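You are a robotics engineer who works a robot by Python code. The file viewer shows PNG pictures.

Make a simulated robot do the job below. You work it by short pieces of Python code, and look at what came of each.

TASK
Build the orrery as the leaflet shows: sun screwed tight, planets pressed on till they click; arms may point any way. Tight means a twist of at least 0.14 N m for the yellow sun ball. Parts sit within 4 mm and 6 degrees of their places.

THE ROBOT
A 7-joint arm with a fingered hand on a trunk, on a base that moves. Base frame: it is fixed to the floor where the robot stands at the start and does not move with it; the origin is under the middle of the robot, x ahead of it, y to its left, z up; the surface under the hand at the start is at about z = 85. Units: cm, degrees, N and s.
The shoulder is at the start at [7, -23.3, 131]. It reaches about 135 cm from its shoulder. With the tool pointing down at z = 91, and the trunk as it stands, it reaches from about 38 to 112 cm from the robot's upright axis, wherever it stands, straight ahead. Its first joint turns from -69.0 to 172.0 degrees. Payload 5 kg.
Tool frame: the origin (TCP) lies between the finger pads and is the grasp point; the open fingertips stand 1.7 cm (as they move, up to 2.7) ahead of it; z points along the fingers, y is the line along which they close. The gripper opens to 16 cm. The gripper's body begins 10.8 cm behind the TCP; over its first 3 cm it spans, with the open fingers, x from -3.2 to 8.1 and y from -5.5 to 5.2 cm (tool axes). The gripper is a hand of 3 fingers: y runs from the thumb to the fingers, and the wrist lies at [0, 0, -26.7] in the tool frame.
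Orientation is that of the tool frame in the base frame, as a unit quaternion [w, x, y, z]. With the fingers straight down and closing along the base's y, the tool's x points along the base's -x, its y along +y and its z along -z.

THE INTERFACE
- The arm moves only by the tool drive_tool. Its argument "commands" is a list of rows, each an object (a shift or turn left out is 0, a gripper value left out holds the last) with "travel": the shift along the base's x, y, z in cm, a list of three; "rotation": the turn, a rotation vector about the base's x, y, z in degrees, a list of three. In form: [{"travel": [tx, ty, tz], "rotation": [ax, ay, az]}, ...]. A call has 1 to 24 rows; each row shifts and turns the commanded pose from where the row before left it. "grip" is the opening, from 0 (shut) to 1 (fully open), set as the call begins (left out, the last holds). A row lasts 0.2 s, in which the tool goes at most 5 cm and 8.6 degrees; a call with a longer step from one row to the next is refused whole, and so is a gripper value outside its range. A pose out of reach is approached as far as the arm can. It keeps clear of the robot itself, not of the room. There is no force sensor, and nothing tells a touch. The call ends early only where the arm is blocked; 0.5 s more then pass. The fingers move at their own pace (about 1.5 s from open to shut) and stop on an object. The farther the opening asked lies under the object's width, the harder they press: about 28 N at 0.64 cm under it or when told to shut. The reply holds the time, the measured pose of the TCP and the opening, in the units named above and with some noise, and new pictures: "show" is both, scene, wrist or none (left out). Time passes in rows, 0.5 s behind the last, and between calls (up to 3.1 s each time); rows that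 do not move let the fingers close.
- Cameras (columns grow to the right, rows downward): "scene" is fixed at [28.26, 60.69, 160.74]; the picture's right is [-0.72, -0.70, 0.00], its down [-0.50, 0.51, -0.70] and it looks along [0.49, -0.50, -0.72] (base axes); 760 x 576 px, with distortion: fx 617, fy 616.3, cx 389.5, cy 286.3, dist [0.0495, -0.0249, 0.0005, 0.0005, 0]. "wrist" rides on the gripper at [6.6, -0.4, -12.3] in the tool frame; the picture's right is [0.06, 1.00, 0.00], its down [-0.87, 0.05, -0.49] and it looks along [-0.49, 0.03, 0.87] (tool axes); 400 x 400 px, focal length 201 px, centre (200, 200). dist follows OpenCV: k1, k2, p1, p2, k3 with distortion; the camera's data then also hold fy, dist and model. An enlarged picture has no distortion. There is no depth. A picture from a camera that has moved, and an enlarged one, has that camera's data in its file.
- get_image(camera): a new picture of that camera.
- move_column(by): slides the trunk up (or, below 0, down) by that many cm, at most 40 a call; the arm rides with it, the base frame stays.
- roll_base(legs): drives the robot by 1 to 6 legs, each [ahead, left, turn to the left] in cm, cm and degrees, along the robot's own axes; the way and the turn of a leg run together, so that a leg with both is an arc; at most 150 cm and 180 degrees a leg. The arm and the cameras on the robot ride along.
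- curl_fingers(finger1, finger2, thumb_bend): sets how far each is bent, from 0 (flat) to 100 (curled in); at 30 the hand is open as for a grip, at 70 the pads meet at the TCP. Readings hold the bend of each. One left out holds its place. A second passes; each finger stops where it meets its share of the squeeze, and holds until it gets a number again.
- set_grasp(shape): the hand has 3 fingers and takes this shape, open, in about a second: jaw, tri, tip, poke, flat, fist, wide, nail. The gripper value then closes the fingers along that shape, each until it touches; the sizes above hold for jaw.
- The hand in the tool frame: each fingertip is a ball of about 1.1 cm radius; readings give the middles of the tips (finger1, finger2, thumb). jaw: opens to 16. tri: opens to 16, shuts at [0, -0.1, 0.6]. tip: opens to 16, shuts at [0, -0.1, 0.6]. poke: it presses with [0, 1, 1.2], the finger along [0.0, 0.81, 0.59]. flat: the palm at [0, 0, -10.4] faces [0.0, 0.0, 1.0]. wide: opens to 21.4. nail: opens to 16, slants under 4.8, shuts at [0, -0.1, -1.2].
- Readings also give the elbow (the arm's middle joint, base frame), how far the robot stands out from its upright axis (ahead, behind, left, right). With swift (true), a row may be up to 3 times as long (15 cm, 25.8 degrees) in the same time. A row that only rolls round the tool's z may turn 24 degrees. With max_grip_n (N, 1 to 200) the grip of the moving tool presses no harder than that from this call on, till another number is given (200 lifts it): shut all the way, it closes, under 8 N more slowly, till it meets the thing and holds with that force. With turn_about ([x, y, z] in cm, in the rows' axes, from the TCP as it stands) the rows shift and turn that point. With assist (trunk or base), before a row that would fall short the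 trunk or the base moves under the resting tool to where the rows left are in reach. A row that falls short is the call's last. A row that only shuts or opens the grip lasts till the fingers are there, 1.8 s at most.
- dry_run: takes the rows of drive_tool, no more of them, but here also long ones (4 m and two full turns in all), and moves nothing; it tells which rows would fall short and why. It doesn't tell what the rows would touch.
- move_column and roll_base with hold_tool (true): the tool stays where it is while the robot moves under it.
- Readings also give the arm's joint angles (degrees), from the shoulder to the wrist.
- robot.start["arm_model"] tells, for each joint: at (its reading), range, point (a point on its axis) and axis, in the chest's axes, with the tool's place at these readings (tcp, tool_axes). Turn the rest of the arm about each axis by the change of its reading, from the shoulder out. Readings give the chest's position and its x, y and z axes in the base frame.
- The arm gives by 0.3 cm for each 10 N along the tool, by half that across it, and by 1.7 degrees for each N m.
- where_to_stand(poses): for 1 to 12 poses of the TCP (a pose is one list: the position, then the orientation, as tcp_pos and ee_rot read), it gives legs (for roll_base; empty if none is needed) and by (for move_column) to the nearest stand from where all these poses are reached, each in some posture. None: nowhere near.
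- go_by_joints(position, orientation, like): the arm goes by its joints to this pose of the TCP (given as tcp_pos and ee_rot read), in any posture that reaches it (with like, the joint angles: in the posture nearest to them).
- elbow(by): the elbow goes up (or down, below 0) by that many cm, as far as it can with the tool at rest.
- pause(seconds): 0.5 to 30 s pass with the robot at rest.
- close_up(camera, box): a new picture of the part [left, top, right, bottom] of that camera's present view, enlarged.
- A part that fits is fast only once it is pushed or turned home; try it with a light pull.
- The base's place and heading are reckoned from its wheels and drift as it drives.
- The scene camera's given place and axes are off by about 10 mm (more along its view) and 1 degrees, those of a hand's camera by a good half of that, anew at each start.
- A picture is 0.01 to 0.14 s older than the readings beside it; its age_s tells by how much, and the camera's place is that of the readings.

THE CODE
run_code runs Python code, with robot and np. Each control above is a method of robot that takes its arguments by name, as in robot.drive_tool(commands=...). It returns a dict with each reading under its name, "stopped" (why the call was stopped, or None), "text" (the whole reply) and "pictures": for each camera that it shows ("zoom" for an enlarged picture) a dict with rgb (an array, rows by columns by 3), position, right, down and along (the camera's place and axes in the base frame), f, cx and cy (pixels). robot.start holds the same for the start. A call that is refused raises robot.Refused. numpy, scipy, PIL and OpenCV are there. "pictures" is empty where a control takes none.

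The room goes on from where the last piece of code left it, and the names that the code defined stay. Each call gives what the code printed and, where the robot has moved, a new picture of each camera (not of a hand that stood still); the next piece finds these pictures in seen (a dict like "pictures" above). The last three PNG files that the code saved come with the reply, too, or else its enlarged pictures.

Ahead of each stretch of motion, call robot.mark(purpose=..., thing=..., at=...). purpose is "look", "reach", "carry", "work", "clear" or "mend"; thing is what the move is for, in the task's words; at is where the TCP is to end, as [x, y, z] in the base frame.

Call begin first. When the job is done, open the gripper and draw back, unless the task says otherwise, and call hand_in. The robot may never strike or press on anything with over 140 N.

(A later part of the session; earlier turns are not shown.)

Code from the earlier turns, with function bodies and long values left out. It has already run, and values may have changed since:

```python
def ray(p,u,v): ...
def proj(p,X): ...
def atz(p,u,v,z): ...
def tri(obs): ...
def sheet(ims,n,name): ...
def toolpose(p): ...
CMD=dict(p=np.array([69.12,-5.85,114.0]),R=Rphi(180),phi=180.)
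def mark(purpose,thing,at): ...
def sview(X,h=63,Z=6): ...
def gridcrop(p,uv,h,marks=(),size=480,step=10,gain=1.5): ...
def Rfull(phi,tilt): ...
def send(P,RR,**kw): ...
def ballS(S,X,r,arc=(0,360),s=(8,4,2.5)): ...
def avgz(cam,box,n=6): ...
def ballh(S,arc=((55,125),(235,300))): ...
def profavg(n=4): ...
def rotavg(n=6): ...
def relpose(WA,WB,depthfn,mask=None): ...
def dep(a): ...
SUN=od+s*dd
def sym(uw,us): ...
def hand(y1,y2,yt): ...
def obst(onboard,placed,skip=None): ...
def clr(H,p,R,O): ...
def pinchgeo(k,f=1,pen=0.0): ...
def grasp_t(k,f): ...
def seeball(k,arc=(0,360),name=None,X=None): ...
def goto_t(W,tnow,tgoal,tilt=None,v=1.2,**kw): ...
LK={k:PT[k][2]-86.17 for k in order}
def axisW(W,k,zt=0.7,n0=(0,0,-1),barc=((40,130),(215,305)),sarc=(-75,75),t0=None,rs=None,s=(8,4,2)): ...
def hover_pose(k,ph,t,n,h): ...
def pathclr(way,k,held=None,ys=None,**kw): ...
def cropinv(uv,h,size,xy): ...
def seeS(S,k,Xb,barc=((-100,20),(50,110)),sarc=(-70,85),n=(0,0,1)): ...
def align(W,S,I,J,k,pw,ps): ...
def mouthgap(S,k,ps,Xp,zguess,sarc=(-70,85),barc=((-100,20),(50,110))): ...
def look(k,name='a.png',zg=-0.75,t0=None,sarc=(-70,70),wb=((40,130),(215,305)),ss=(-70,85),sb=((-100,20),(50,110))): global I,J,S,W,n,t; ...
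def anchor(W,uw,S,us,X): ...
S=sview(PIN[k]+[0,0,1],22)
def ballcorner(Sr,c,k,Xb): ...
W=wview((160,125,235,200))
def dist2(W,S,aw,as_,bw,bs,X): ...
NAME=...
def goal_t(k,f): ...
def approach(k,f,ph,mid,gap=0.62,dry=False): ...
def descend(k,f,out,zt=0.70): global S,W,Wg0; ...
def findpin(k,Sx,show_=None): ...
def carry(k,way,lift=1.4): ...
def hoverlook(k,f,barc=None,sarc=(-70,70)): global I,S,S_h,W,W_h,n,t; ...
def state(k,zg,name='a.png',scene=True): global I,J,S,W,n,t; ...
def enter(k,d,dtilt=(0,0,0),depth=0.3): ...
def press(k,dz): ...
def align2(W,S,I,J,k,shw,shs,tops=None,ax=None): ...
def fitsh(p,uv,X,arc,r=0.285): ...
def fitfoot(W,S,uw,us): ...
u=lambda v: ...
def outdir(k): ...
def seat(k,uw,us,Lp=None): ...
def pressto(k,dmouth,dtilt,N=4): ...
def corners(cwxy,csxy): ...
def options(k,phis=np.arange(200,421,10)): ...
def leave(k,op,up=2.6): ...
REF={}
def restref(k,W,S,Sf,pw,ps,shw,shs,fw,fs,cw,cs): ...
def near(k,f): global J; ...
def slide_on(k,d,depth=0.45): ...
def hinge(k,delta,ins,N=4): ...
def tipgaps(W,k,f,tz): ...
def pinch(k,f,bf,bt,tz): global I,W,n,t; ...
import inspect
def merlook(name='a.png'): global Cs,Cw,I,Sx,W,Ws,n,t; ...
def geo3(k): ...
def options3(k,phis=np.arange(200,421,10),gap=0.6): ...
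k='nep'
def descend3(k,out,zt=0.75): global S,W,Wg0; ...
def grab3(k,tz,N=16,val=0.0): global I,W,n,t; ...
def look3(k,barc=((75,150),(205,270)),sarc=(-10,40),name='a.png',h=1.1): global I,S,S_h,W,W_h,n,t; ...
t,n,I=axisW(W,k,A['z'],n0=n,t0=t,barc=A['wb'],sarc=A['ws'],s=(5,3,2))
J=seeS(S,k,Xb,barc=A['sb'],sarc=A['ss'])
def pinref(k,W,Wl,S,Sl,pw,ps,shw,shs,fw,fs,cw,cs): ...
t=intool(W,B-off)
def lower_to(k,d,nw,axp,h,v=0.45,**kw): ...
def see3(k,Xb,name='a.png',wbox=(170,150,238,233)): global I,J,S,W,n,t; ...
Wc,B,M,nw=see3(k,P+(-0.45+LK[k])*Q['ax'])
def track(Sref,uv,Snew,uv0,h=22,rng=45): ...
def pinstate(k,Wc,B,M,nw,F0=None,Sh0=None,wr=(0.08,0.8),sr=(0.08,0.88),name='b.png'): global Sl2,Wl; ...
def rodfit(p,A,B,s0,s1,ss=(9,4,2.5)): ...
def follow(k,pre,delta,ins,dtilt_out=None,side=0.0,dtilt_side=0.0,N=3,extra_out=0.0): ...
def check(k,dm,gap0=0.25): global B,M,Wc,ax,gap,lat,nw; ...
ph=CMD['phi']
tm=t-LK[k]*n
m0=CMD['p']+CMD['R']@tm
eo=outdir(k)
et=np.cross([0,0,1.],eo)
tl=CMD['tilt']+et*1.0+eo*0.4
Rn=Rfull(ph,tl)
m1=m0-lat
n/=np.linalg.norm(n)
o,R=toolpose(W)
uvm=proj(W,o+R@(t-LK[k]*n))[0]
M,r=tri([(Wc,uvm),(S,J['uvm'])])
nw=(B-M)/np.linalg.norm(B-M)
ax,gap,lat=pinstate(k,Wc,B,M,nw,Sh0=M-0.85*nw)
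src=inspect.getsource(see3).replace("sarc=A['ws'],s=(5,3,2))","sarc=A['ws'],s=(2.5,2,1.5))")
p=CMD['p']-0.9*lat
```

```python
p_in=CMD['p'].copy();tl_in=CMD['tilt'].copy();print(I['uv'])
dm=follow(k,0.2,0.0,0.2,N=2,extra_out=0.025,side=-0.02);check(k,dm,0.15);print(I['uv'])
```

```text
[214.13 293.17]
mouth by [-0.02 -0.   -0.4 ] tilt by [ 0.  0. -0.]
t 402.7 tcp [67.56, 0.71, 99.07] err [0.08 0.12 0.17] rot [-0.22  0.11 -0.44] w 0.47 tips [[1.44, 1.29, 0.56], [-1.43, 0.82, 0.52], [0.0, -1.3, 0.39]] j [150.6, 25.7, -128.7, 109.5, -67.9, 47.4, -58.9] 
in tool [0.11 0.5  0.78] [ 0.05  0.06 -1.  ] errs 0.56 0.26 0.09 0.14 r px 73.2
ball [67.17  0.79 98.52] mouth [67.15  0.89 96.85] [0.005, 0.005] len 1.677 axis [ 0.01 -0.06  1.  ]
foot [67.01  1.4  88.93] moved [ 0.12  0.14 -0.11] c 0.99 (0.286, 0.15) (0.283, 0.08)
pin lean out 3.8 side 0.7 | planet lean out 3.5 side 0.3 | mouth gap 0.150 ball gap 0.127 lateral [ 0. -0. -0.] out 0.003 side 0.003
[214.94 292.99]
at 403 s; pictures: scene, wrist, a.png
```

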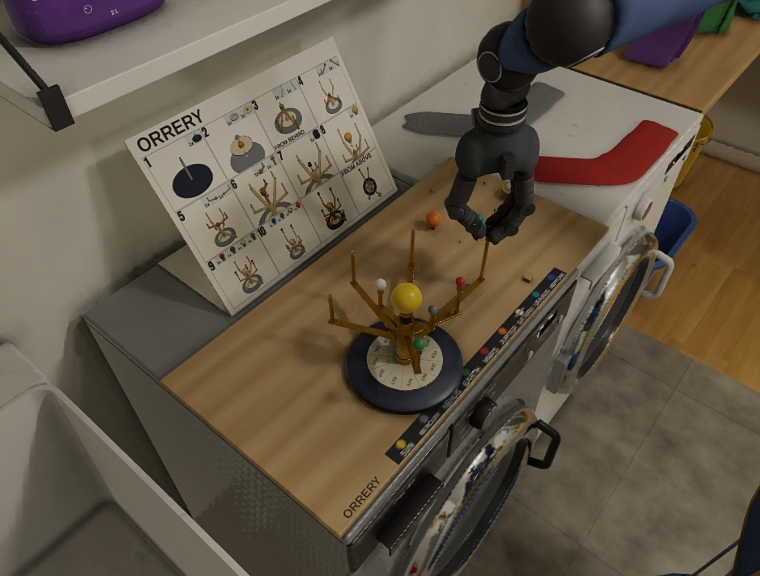

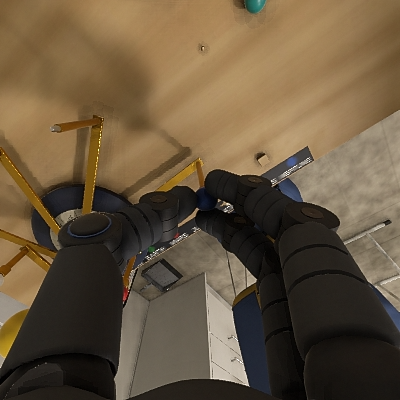

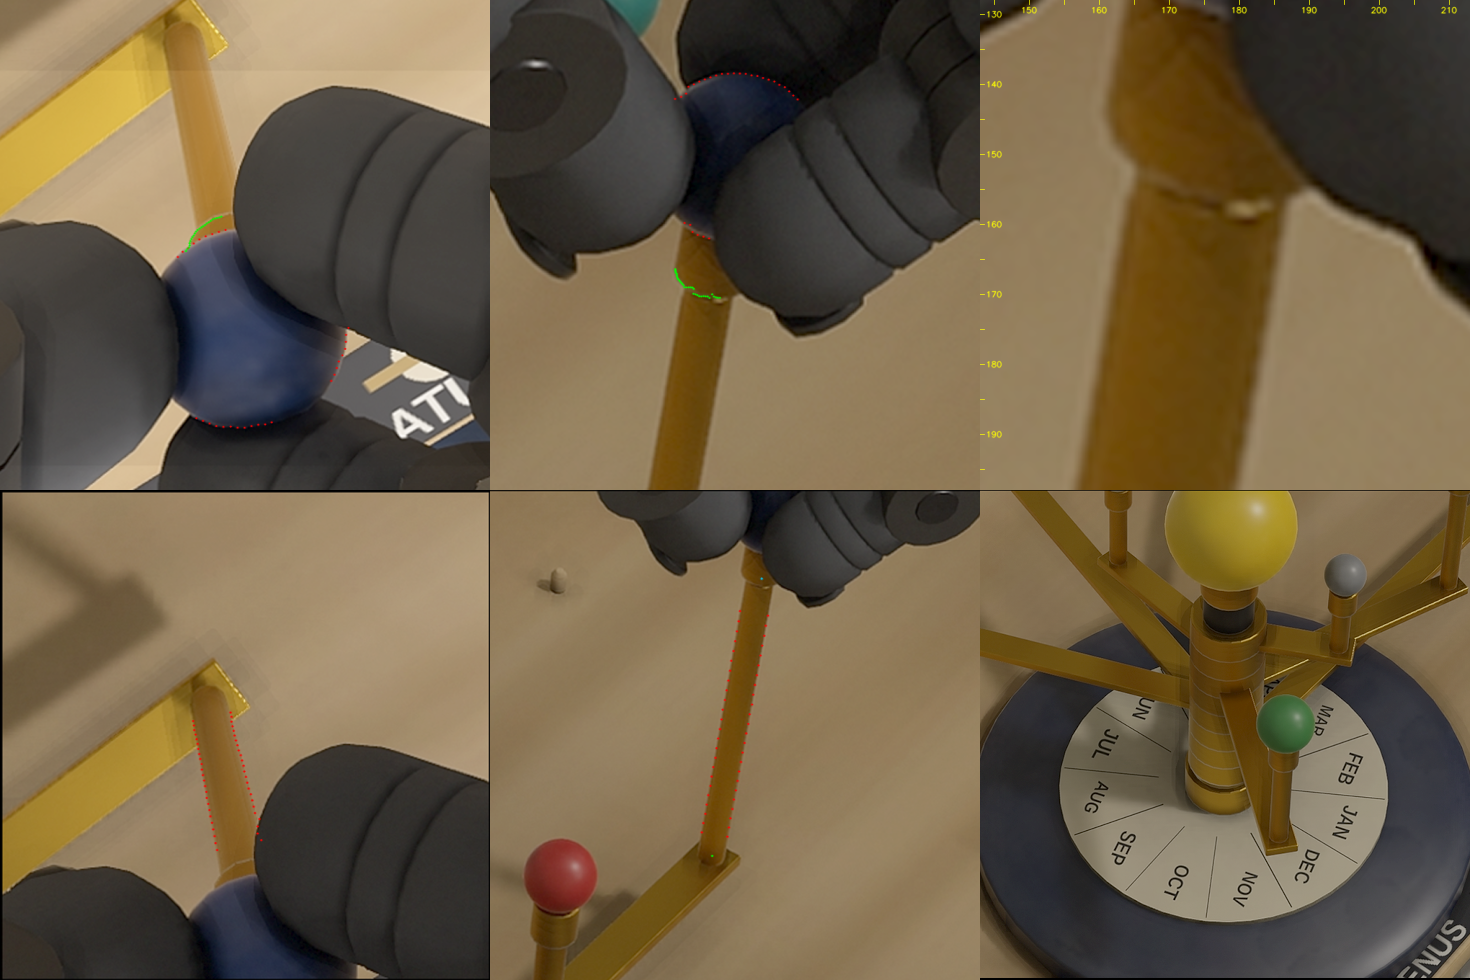

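```python
dm=follow(k,0,1.0,0.14,N=3);check(k,dm,0.05);print(I['uv'])
```

```text
mouth by [ 0.01 -0.11 -0.49] tilt by [ 1.   0.1 -0. ]
t 403.6 tcp [67.52, 0.52, 98.64] err [0.02 0.09 0.23] rot [ 0.05  0.23 -0.33] w 0.47 tips [[1.44, 1.29, 0.56], [-1.43, 0.82, 0.52], [0.0, -1.3, 0.39]] j [150.1, 27.1, -128.3, 110.1, -67.1, 46.9, -58.3] 
in tool [0.11 0.51 0.78] [ 0.08  0.07 -0.99] errs 0.48 0.25 0.31 0.37 r px 73.2
ball [67.15  0.62 98.07] mouth [67.1   0.79 96.42] [0.005, 0.005] len 1.66 axis [ 0.03 -0.1   0.99]
foot [66.99  1.38 88.61] moved [ 0.11  0.11 -0.43] c 0.98 (0.289, 0.14) (0.283, 0.09)
pin lean out 4.4 side 0.2 | planet lean out 6.1 side 1.1 | mouth gap 0.042 ball gap 0.001 lateral [0.03 0.01 0.  ] out -0.011 side 0.030
[215.68 293.04]
at 404 s; pictures: scene, wrist, a.png
```

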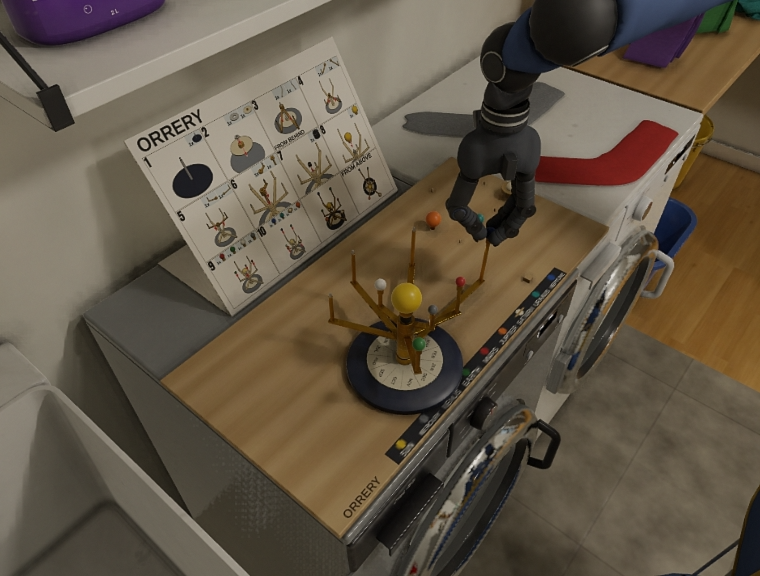

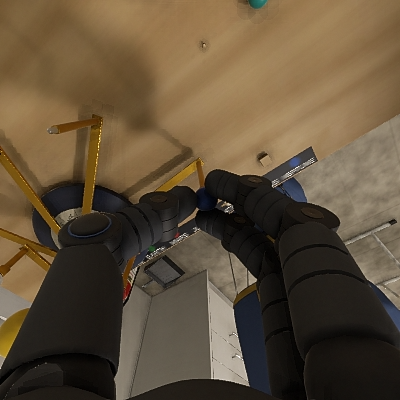

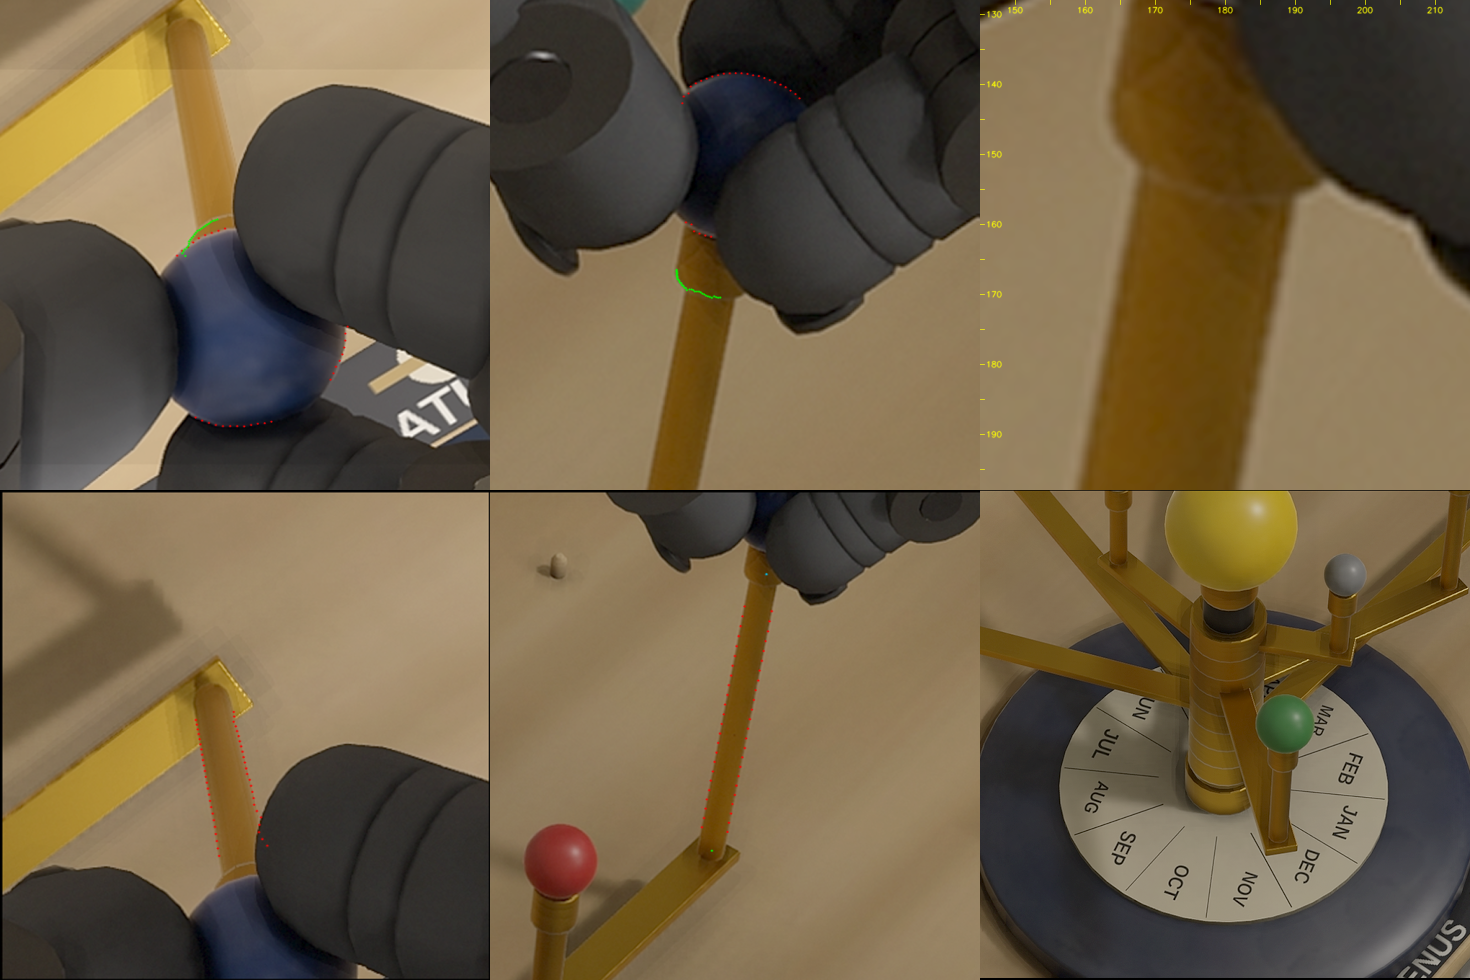

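```python
def sunpos():
    Ss=sview(SUN,24);uv,al,E,e=ballS(Ss,SUN,2.0,arc=((-230,50),),s=(10,5,2.5));a,d=ray(Ss,*uv);return atz(Ss,*uv,SUN[2]),uv
s0=sunpos();print('sun',s0)
dm=follow(k,0,2.5,0.03,N=4);check(k,dm,0.03);print(I['uv'],'sun',sunpos())
```

```text
sun (array([ 65.2 ,  20.93, 100.84]), array([146.39, 108.34]))
mouth by [ 0.02 -0.27 -0.92] tilt by [ 2.5  0.2 -0. ]
t 404.7 tcp [67.57, 0.18, 97.63] err [0.04 0.12 0.13] rot [-0.09  0.25 -0.33] w 0.48 tips [[1.44, 1.29, 0.56], [-1.43, 0.82, 0.52], [0.0, -1.3, 0.39]] j [147.5, 30.3, -124.9, 110.9, -68.8, 44.7, -58.2] 
in tool [0.1  0.52 0.78] [ 0.08  0.07 -0.99] errs 0.47 0.28 0.2 0.4 r px 73.5
ball [67.16  0.31 97.19] mouth [67.11  0.55 95.55] [0.005, 0.005] len 1.661 axis [ 0.03 -0.15  0.99]
foot [66.97  1.51 87.79] moved [ 0.09  0.25 -1.25] c 0.95 (0.287, 0.17) (0.281, 0.11)
pin lean out 7.2 side 0.1 | planet lean out 8.6 side 0.9 | mouth gap 0.031 ball gap -0.009 lateral [0.04 0.01 0.  ] out -0.010 side 0.041
[216.79 293.69] sun (array([ 65.2 ,  20.93, 100.84]), array([146.39, 108.3 ]))
at 405 s; pictures: scene, wrist, a.png
```

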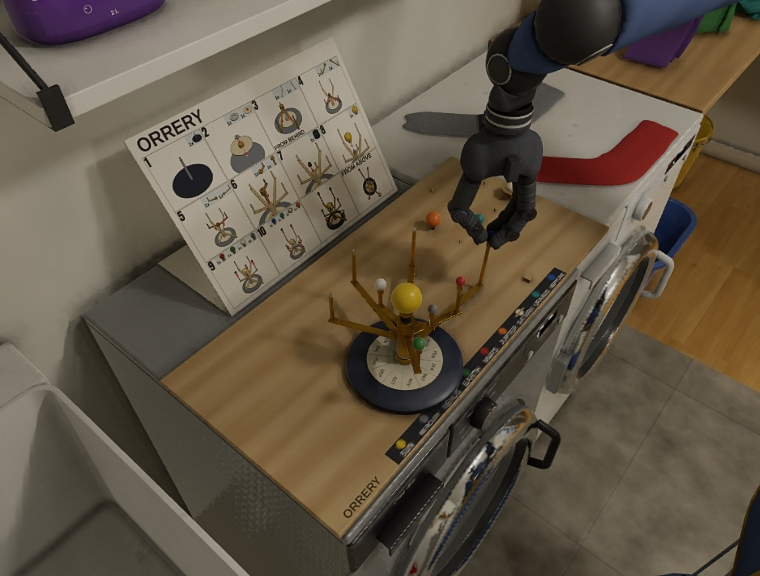

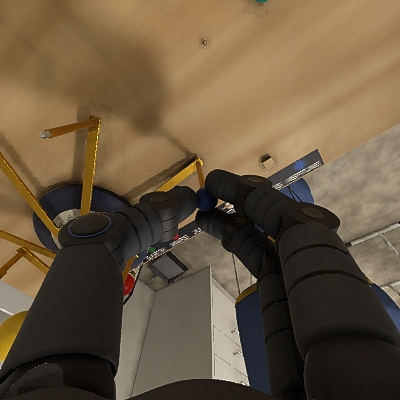

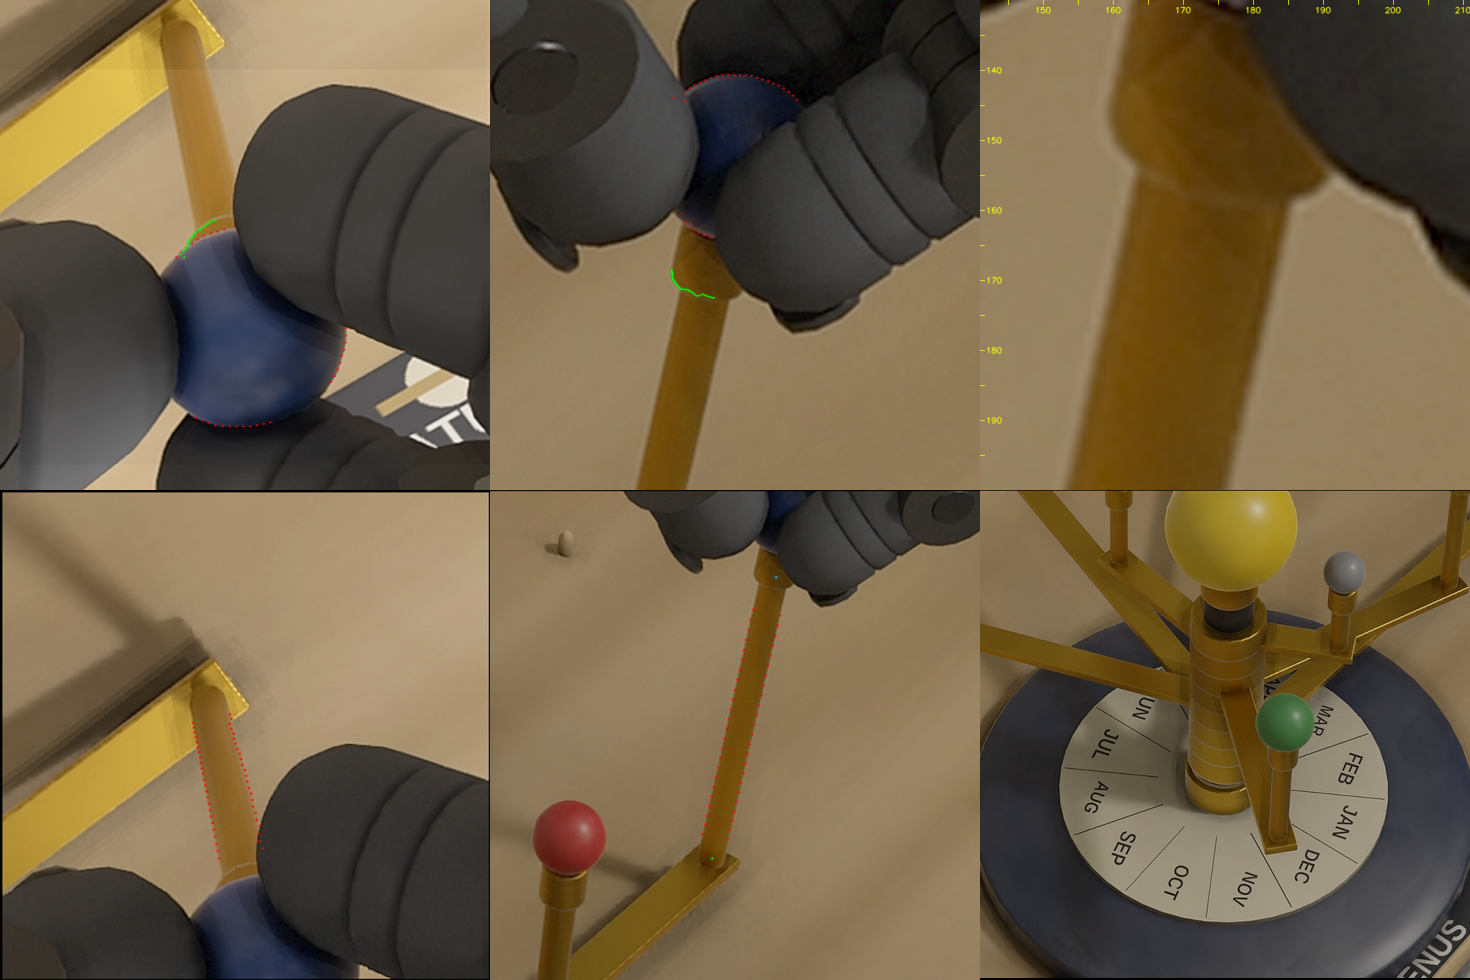

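```python
dm=follow(k,0,3.4,0.0,N=5,extra_out=0.03,side=-0.03);check(k,dm,0.03);print(I['uv'],'sun',sunpos())
```

```text
mouth by [ 0.   -0.34 -1.23] tilt by [ 3.4  0.3 -0. ]
t 405.9 tcp [67.56, -0.12, 96.9] err [0.02 0.31 0.62] rot [-0.36  0.32 -0.35] w 0.55 tips [[1.44, 1.29, 0.56], [-1.43, 0.82, 0.52], [0.0, -1.3, 0.39]] j [146.5, 33.5, -124.2, 112.3, -66.8, 43.4, -57.1] 
in tool [0.07 0.5  0.78] [ 0.07  0.07 -0.99] errs 0.63 0.34 0.14 0.4 r px 73.5
ball [67.31 -0.16 96.17] mouth [67.26  0.17 94.54] [0.002, 0.002] len 1.663 axis [ 0.03 -0.2   0.98]
foot [67.06  1.43 86.87] moved [ 0.18  0.16 -2.17] c 0.87 (0.288, 0.15) (0.281, 0.07)
pin lean out 9.3 side 0.0 | planet lean out 11.5 side 0.8 | mouth gap -0.017 ball gap -0.055 lateral [ 0.07  0.01 -0.  ] out 0.000 side 0.066
[214.43 295.91] sun (array([ 65.21,  20.92, 100.84]), array([146.41, 108.03]))
at 406 s; pictures: scene, wrist, a.png
```

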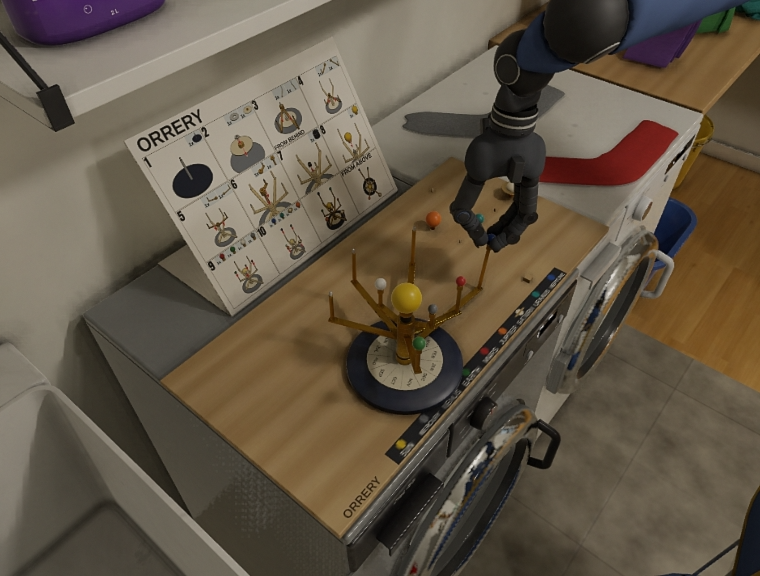

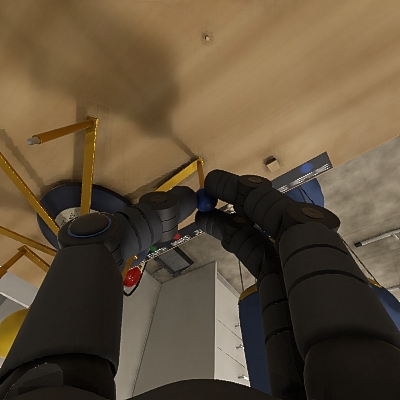

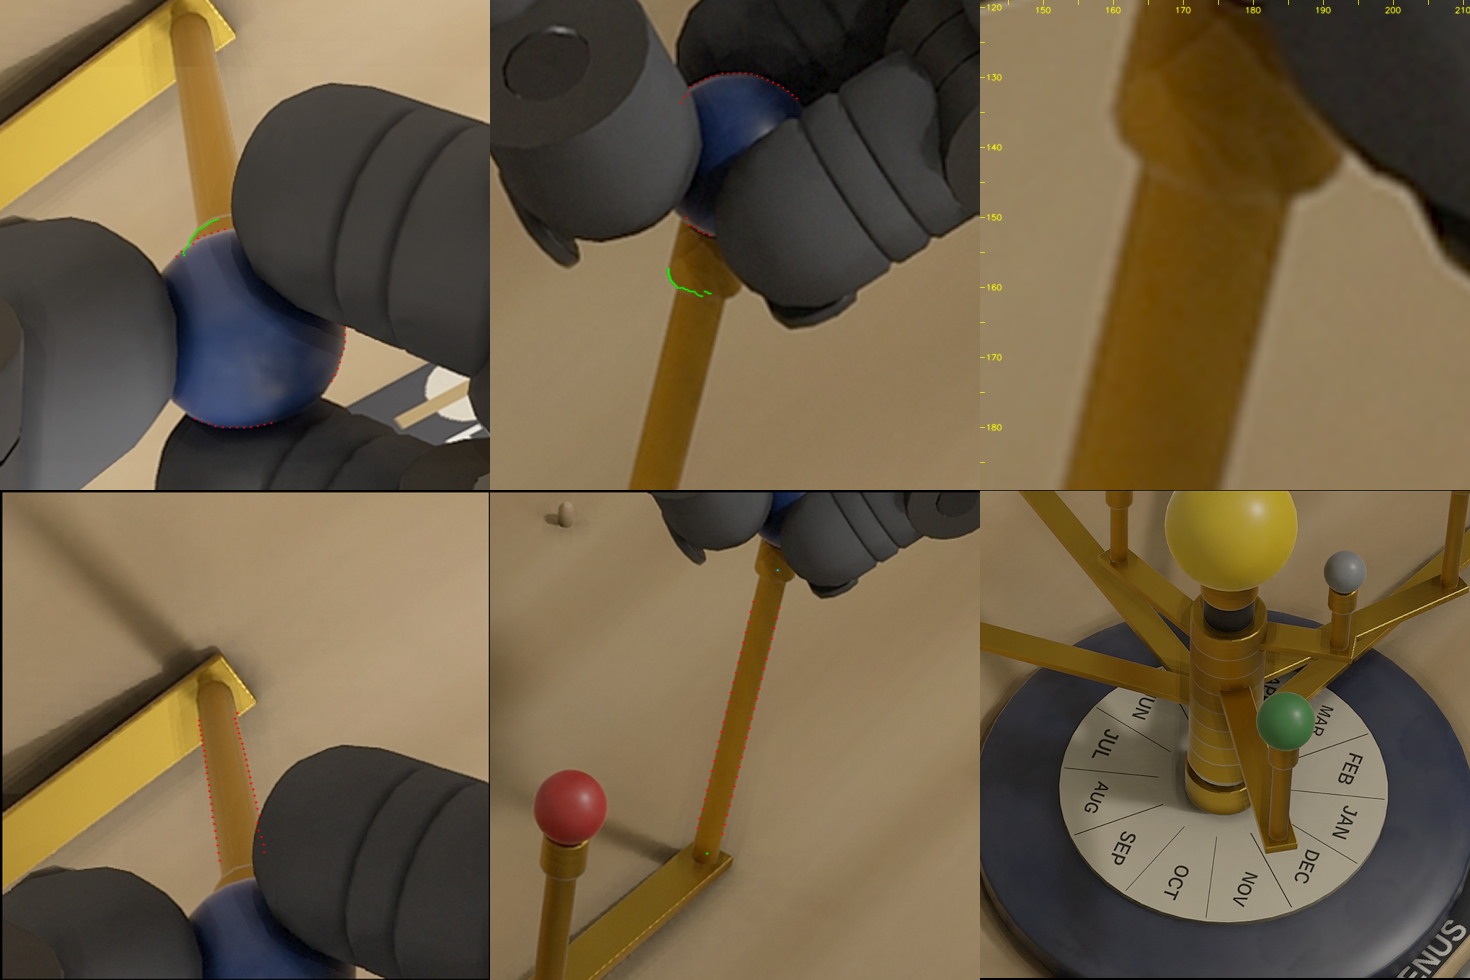

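```python
mark('work',NAME[k],p_in)
dm=follow(k,0,-6.9,-0.05,N=6,extra_out=-0.01)
print('to the seated rest pose',CMD['p']-(p_in-0.47*REF[k]['ax']),CMD['tilt']-tl_in)
B=np.array([67.17,0.79,98.4]);REF[k]['now']=(REF[k]['F']+[0.1,0.1,-0.1],REF[k]['Sh']+[0.05,0,-0.1]);check(k,np.zeros(3),0.03);print(I['uv'],'sun',sunpos())
```

```text
mouth by [-0.07  0.74  2.52] tilt by [-6.9 -0.7  0. ]
t 407.6 tcp [67.48, 0.64, 98.96] err [0.04 0.03 0.17] rot [ 0.06  0.65 -0.45] w 0.51 tips [[1.56, 1.42, 0.63], [-1.43, 0.82, 0.52], [-0.04, -1.16, 0.37]] j [148.2, 27.2, -125.2, 109.1, -71.6, 46.4, -60.0] 
to the seated rest pose [-0.05  0.   -0.04] [ 0.   -0.03  0.  ]
in tool [0.12 0.54 0.78] [ 0.07  0.08 -0.99] errs 0.46 0.28 0.33 0.27 r px 72.8
ball [67.09  0.73 98.4 ] mouth [67.06  0.89 96.74] [0.001, 0.001] len 1.667 axis [ 0.02 -0.09  1.  ]
foot [67.04  1.41 88.95] moved [ 0.16  0.15 -0.09] c 0.98 (0.286, 0.2) (0.283, 0.09)
pin lean out 4.0 side -0.5 | planet lean out 5.3 side 0.7 | mouth gap 0.025 ball gap -0.008 lateral [0.03 0.02 0.  ] out -0.016 side 0.027
[217.91 292.63] sun (array([ 65.2 ,  20.93, 100.84]), array([146.39, 108.3 ]))
at 408 s; pictures: scene, wrist, a.png
```

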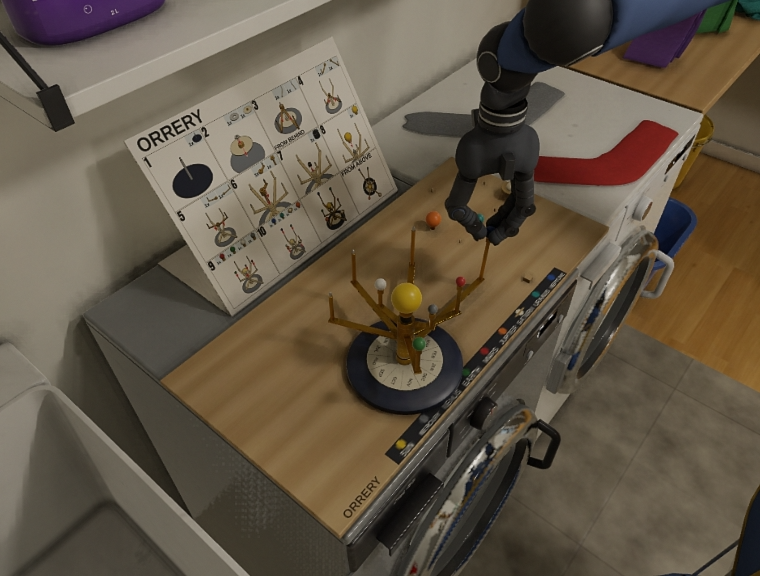

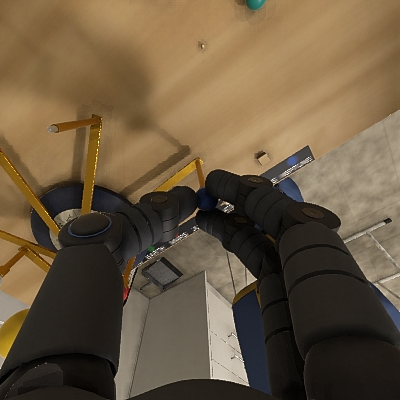

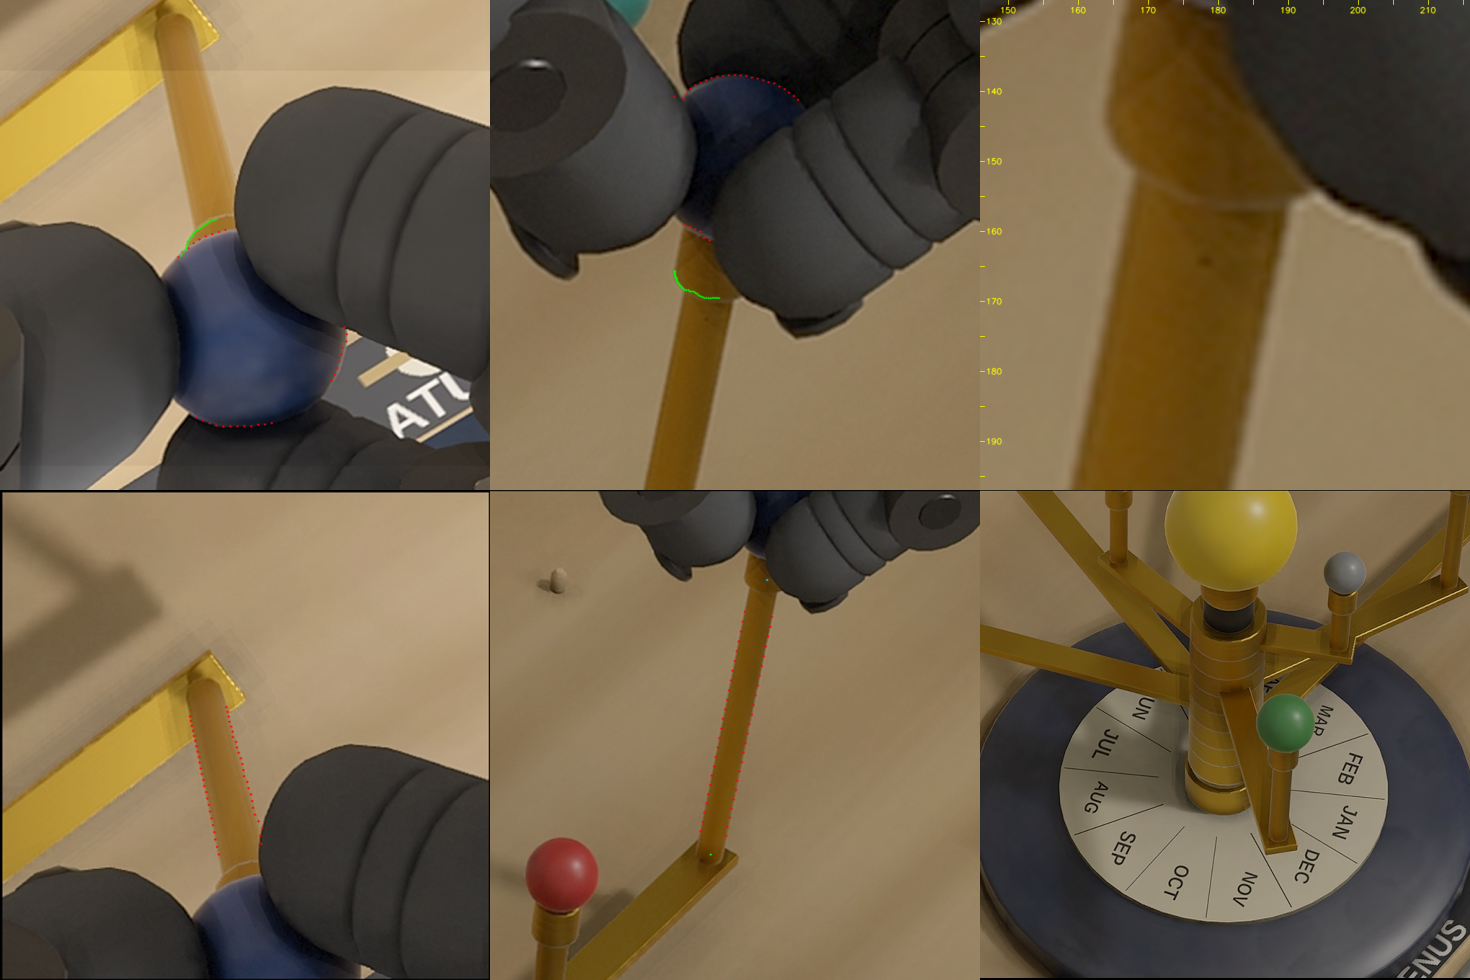

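```python
dm=follow(k,0,0,-0.35,N=2);check(k,dm,0.03);print(I['uv'])
```

```text
mouth by [-0.   -0.02  0.35] tilt by [ 0.  0. -0.]
t 408.3 tcp [67.41, 0.77, 99.3] err [-0.03  0.18  0.16] rot [ 0.02  0.54 -0.45] w 0.51 tips [[1.56, 1.42, 0.63], [-1.43, 0.82, 0.52], [-0.04, -1.16, 0.37]] j [148.4, 27.2, -125.1, 108.9, -71.8, 46.6, -60.1] 
in tool [0.11 0.52 0.78] [ 0.06  0.06 -1.  ] errs 0.44 0.35 0.25 0.3 r px 72.8
ball [67.04  0.79 98.64] mouth [67.02  0.91 96.99] [0.002, 0.002] len 1.66 axis [ 0.01 -0.07  1.  ]
foot [67.04  1.3  89.14] moved [0.16 0.03 0.1 ] c 0.98 (0.289, 0.13) (0.282, 0.09)
pin lean out 3.0 side -0.6 | planet lean out 4.1 side 0.4 | mouth gap 0.066 ball gap 0.026 lateral [0.01 0.02 0.  ] out -0.020 side 0.016
[216.83 292.67]
at 408 s; pictures: scene, wrist, a.png
```

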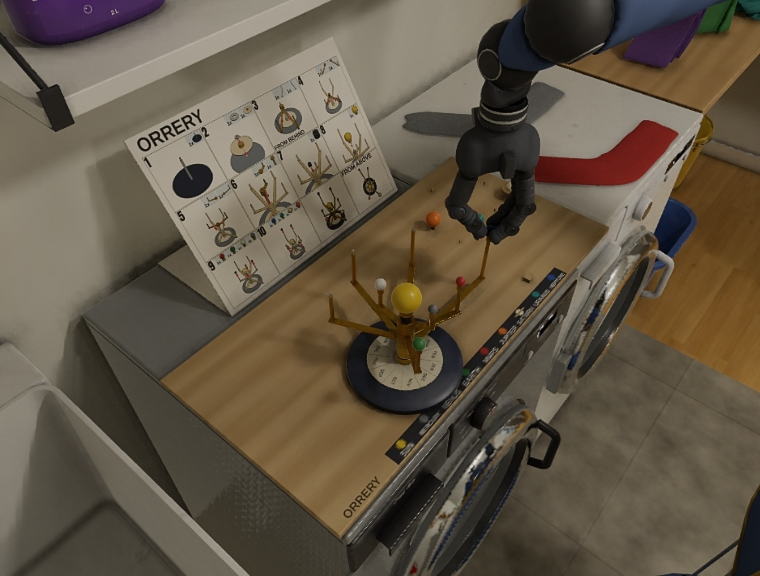

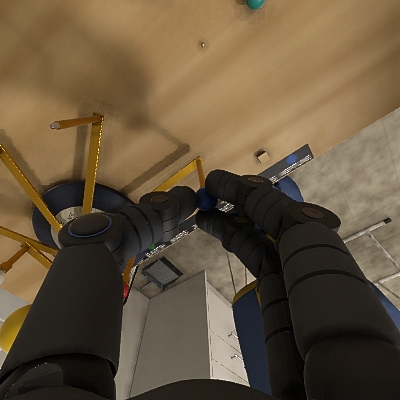

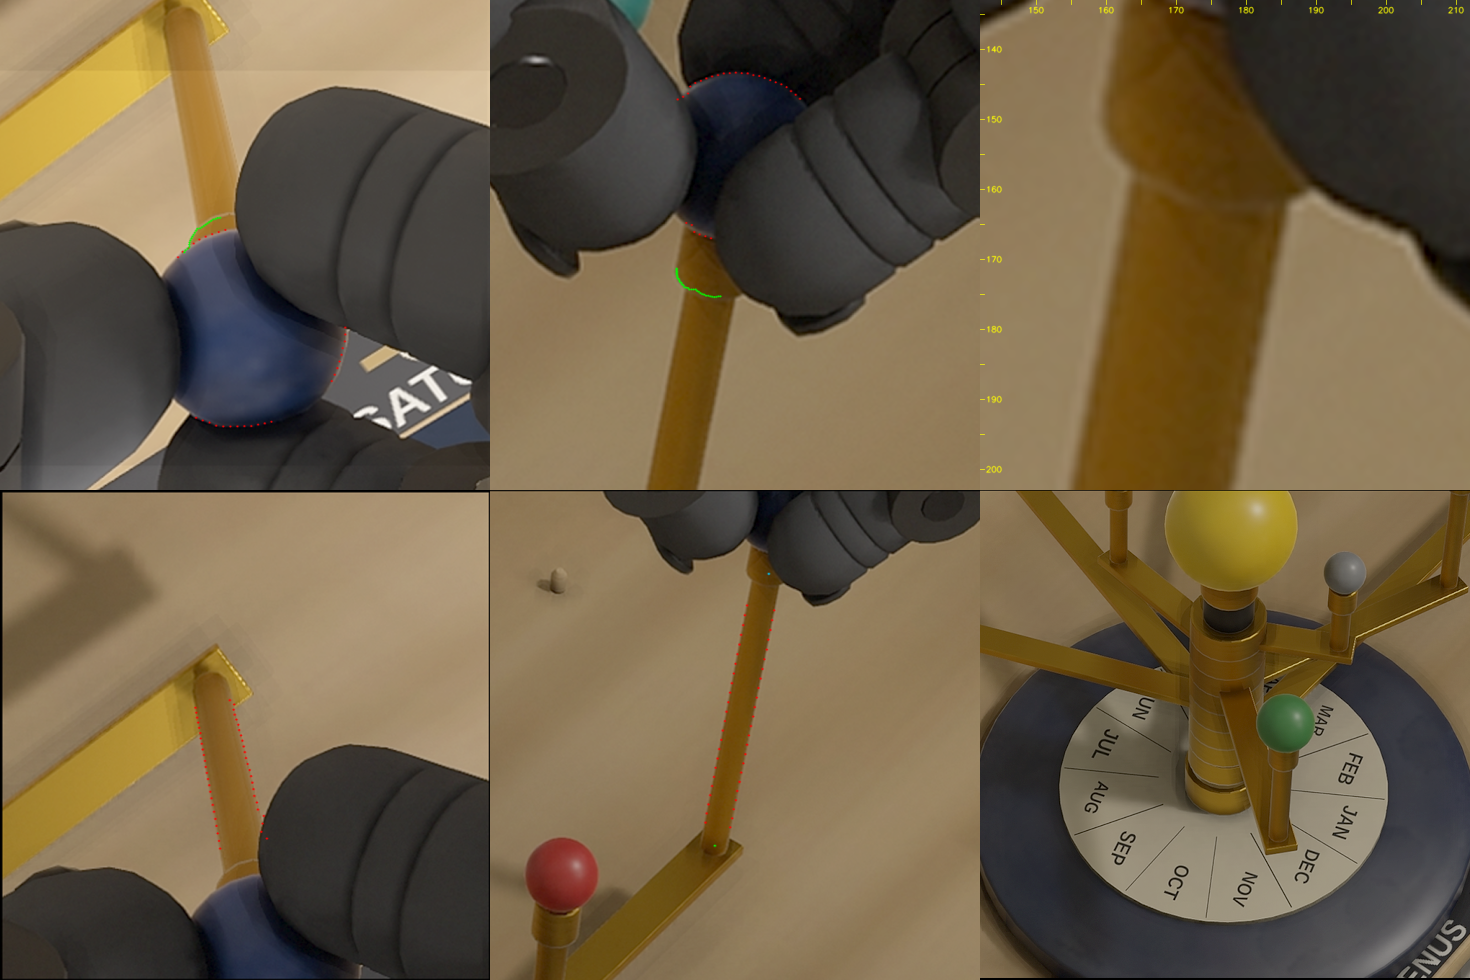

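```python
dm=follow(k,0,-0.15,-0.2,N=1);check(k,dm,0.03);print(I['uv'],'sun',sunpos())
```

```text
mouth by [-0.    0.01  0.25] tilt by [-0.1 -0.   0. ]
t 408.8 tcp [67.44, 0.85, 99.43] err [-0.    0.25  0.04] rot [-0.04  0.26 -0.44] w 0.5 tips [[1.49, 1.26, 0.56], [-1.43, 0.82, 0.52], [0.0, -1.37, 0.35]] j [148.6, 26.9, -125.2, 108.7, -72.1, 46.6, -60.2] 
in tool [0.11 0.51 0.78] [ 0.07  0.06 -1.  ] errs 0.59 0.36 0.18 0.3 r px 72.8
ball [67.11  0.87 98.87] mouth [67.08  0.98 97.22] [0.003, 0.003] len 1.655 axis [ 0.02 -0.07  1.  ]
foot [67.09  1.28 89.36] moved [0.21 0.01 0.32] c 0.98 (0.29, 0.11) (0.284, 0.08)
pin lean out 2.3 side -0.4 | planet lean out 3.8 side 0.6 | mouth gap 0.077 ball gap 0.032 lateral [0.03 0.02 0.  ] out -0.014 side 0.027
[215.92 292.63] sun (array([ 65.2 ,  20.93, 100.84]), array([146.39, 108.28]))
at 409 s; pictures: scene, wrist, a.png
```

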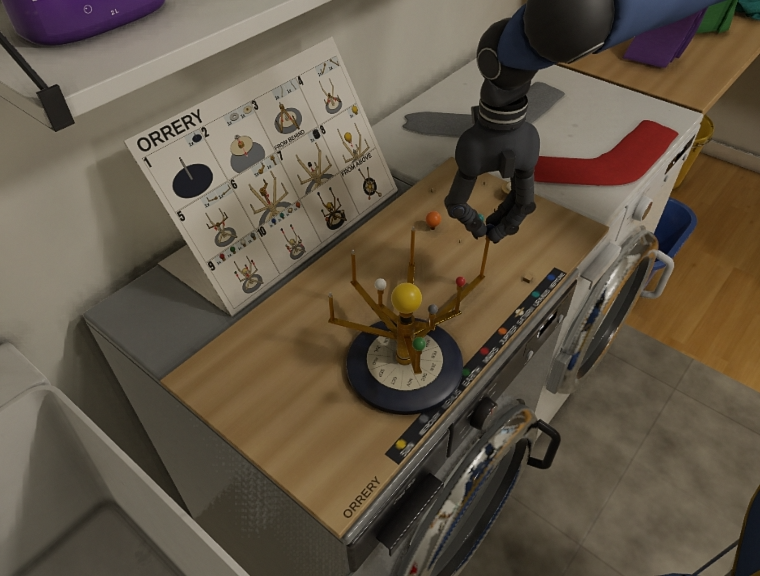

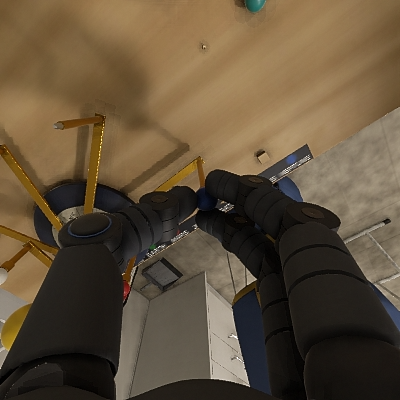

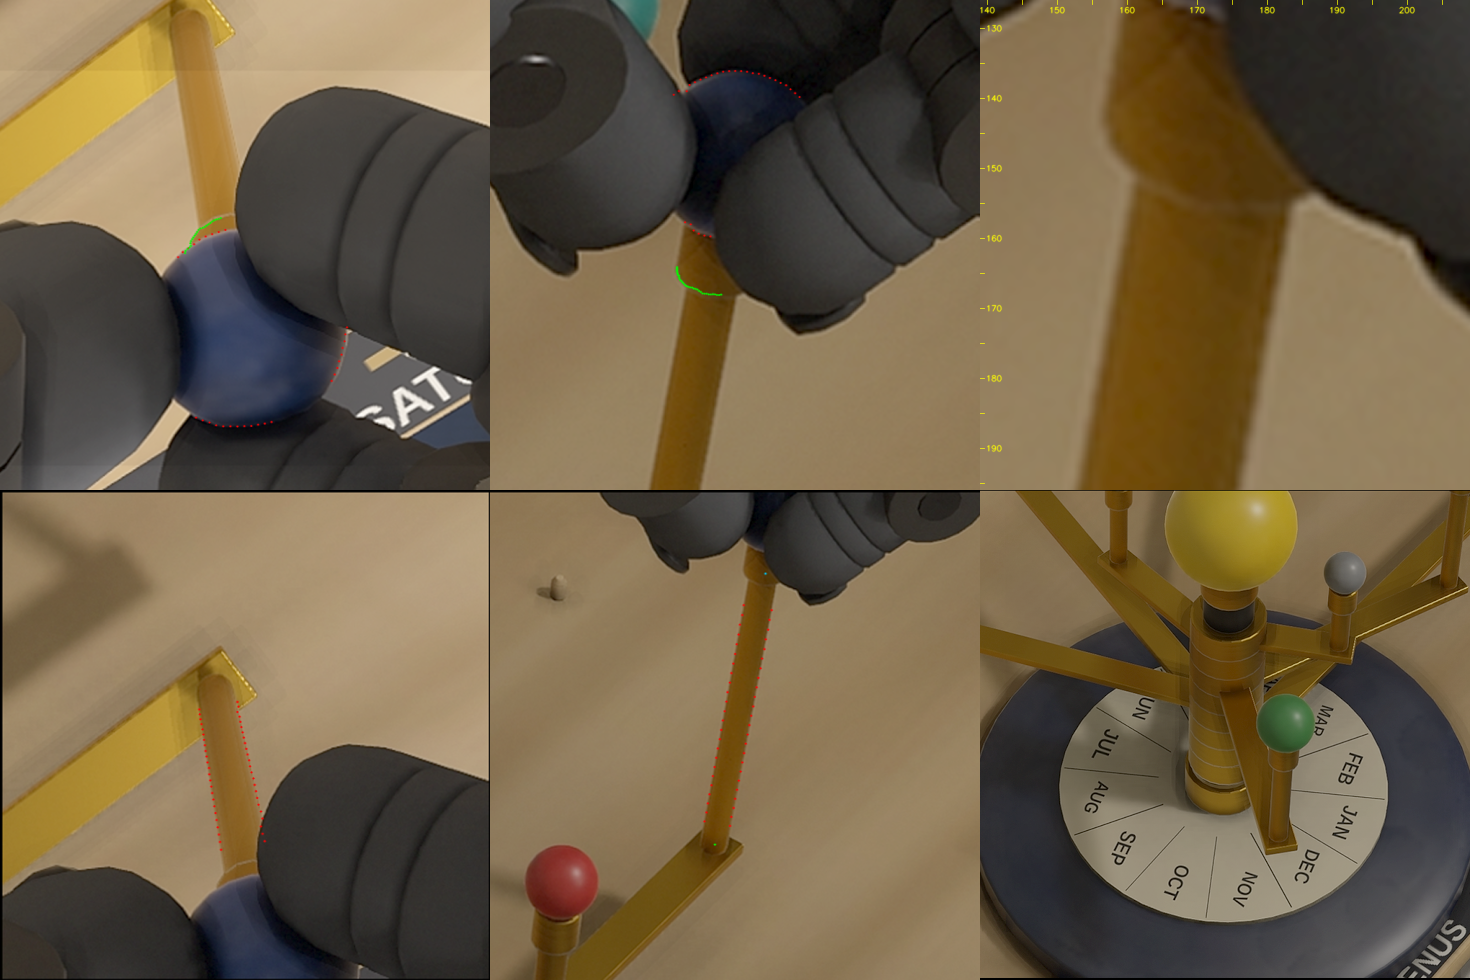

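```python
dm=follow(k,0,0,-0.27,N=2,extra_out=0.01);check(k,dm,0.03);print(I['uv'],'sun',sunpos())
```

```text
mouth by [-0.   -0.02  0.27] tilt by [ 0.  0. -0.]
t 409.5 tcp [67.37, 0.91, 99.71] err [-0.07  0.33  0.05] rot [ 0.07  0.23 -0.44] w 0.51 tips [[1.49, 1.26, 0.56], [-1.43, 0.82, 0.52], [0.0, -1.37, 0.35]] j [148.7, 26.9, -125.2, 108.6, -72.2, 46.8, -60.4] 
in tool [0.11 0.46 0.78] [ 0.07  0.05 -1.  ] errs 0.81 0.3 0.21 0.24 r px 72.9
ball [67.15  0.95 99.07] mouth [67.11  1.04 97.42] [0.002, 0.002] len 1.659 axis [ 0.02 -0.06  1.  ]
foot [67.08  1.27 89.58] moved [0.2  0.   0.54] c 0.98 (0.289, 0.07) (0.283, 0.07)
pin lean out 1.7 side -0.2 | planet lean out 3.5 side 1.0 | mouth gap 0.045 ball gap 0.003 lateral [0.03 0.01 0.  ] out -0.006 side 0.028
[211.53 292.67] sun (array([ 65.21,  20.93, 100.84]), array([146.42, 108.22]))
at 410 s; pictures: scene, wrist, a.png
```

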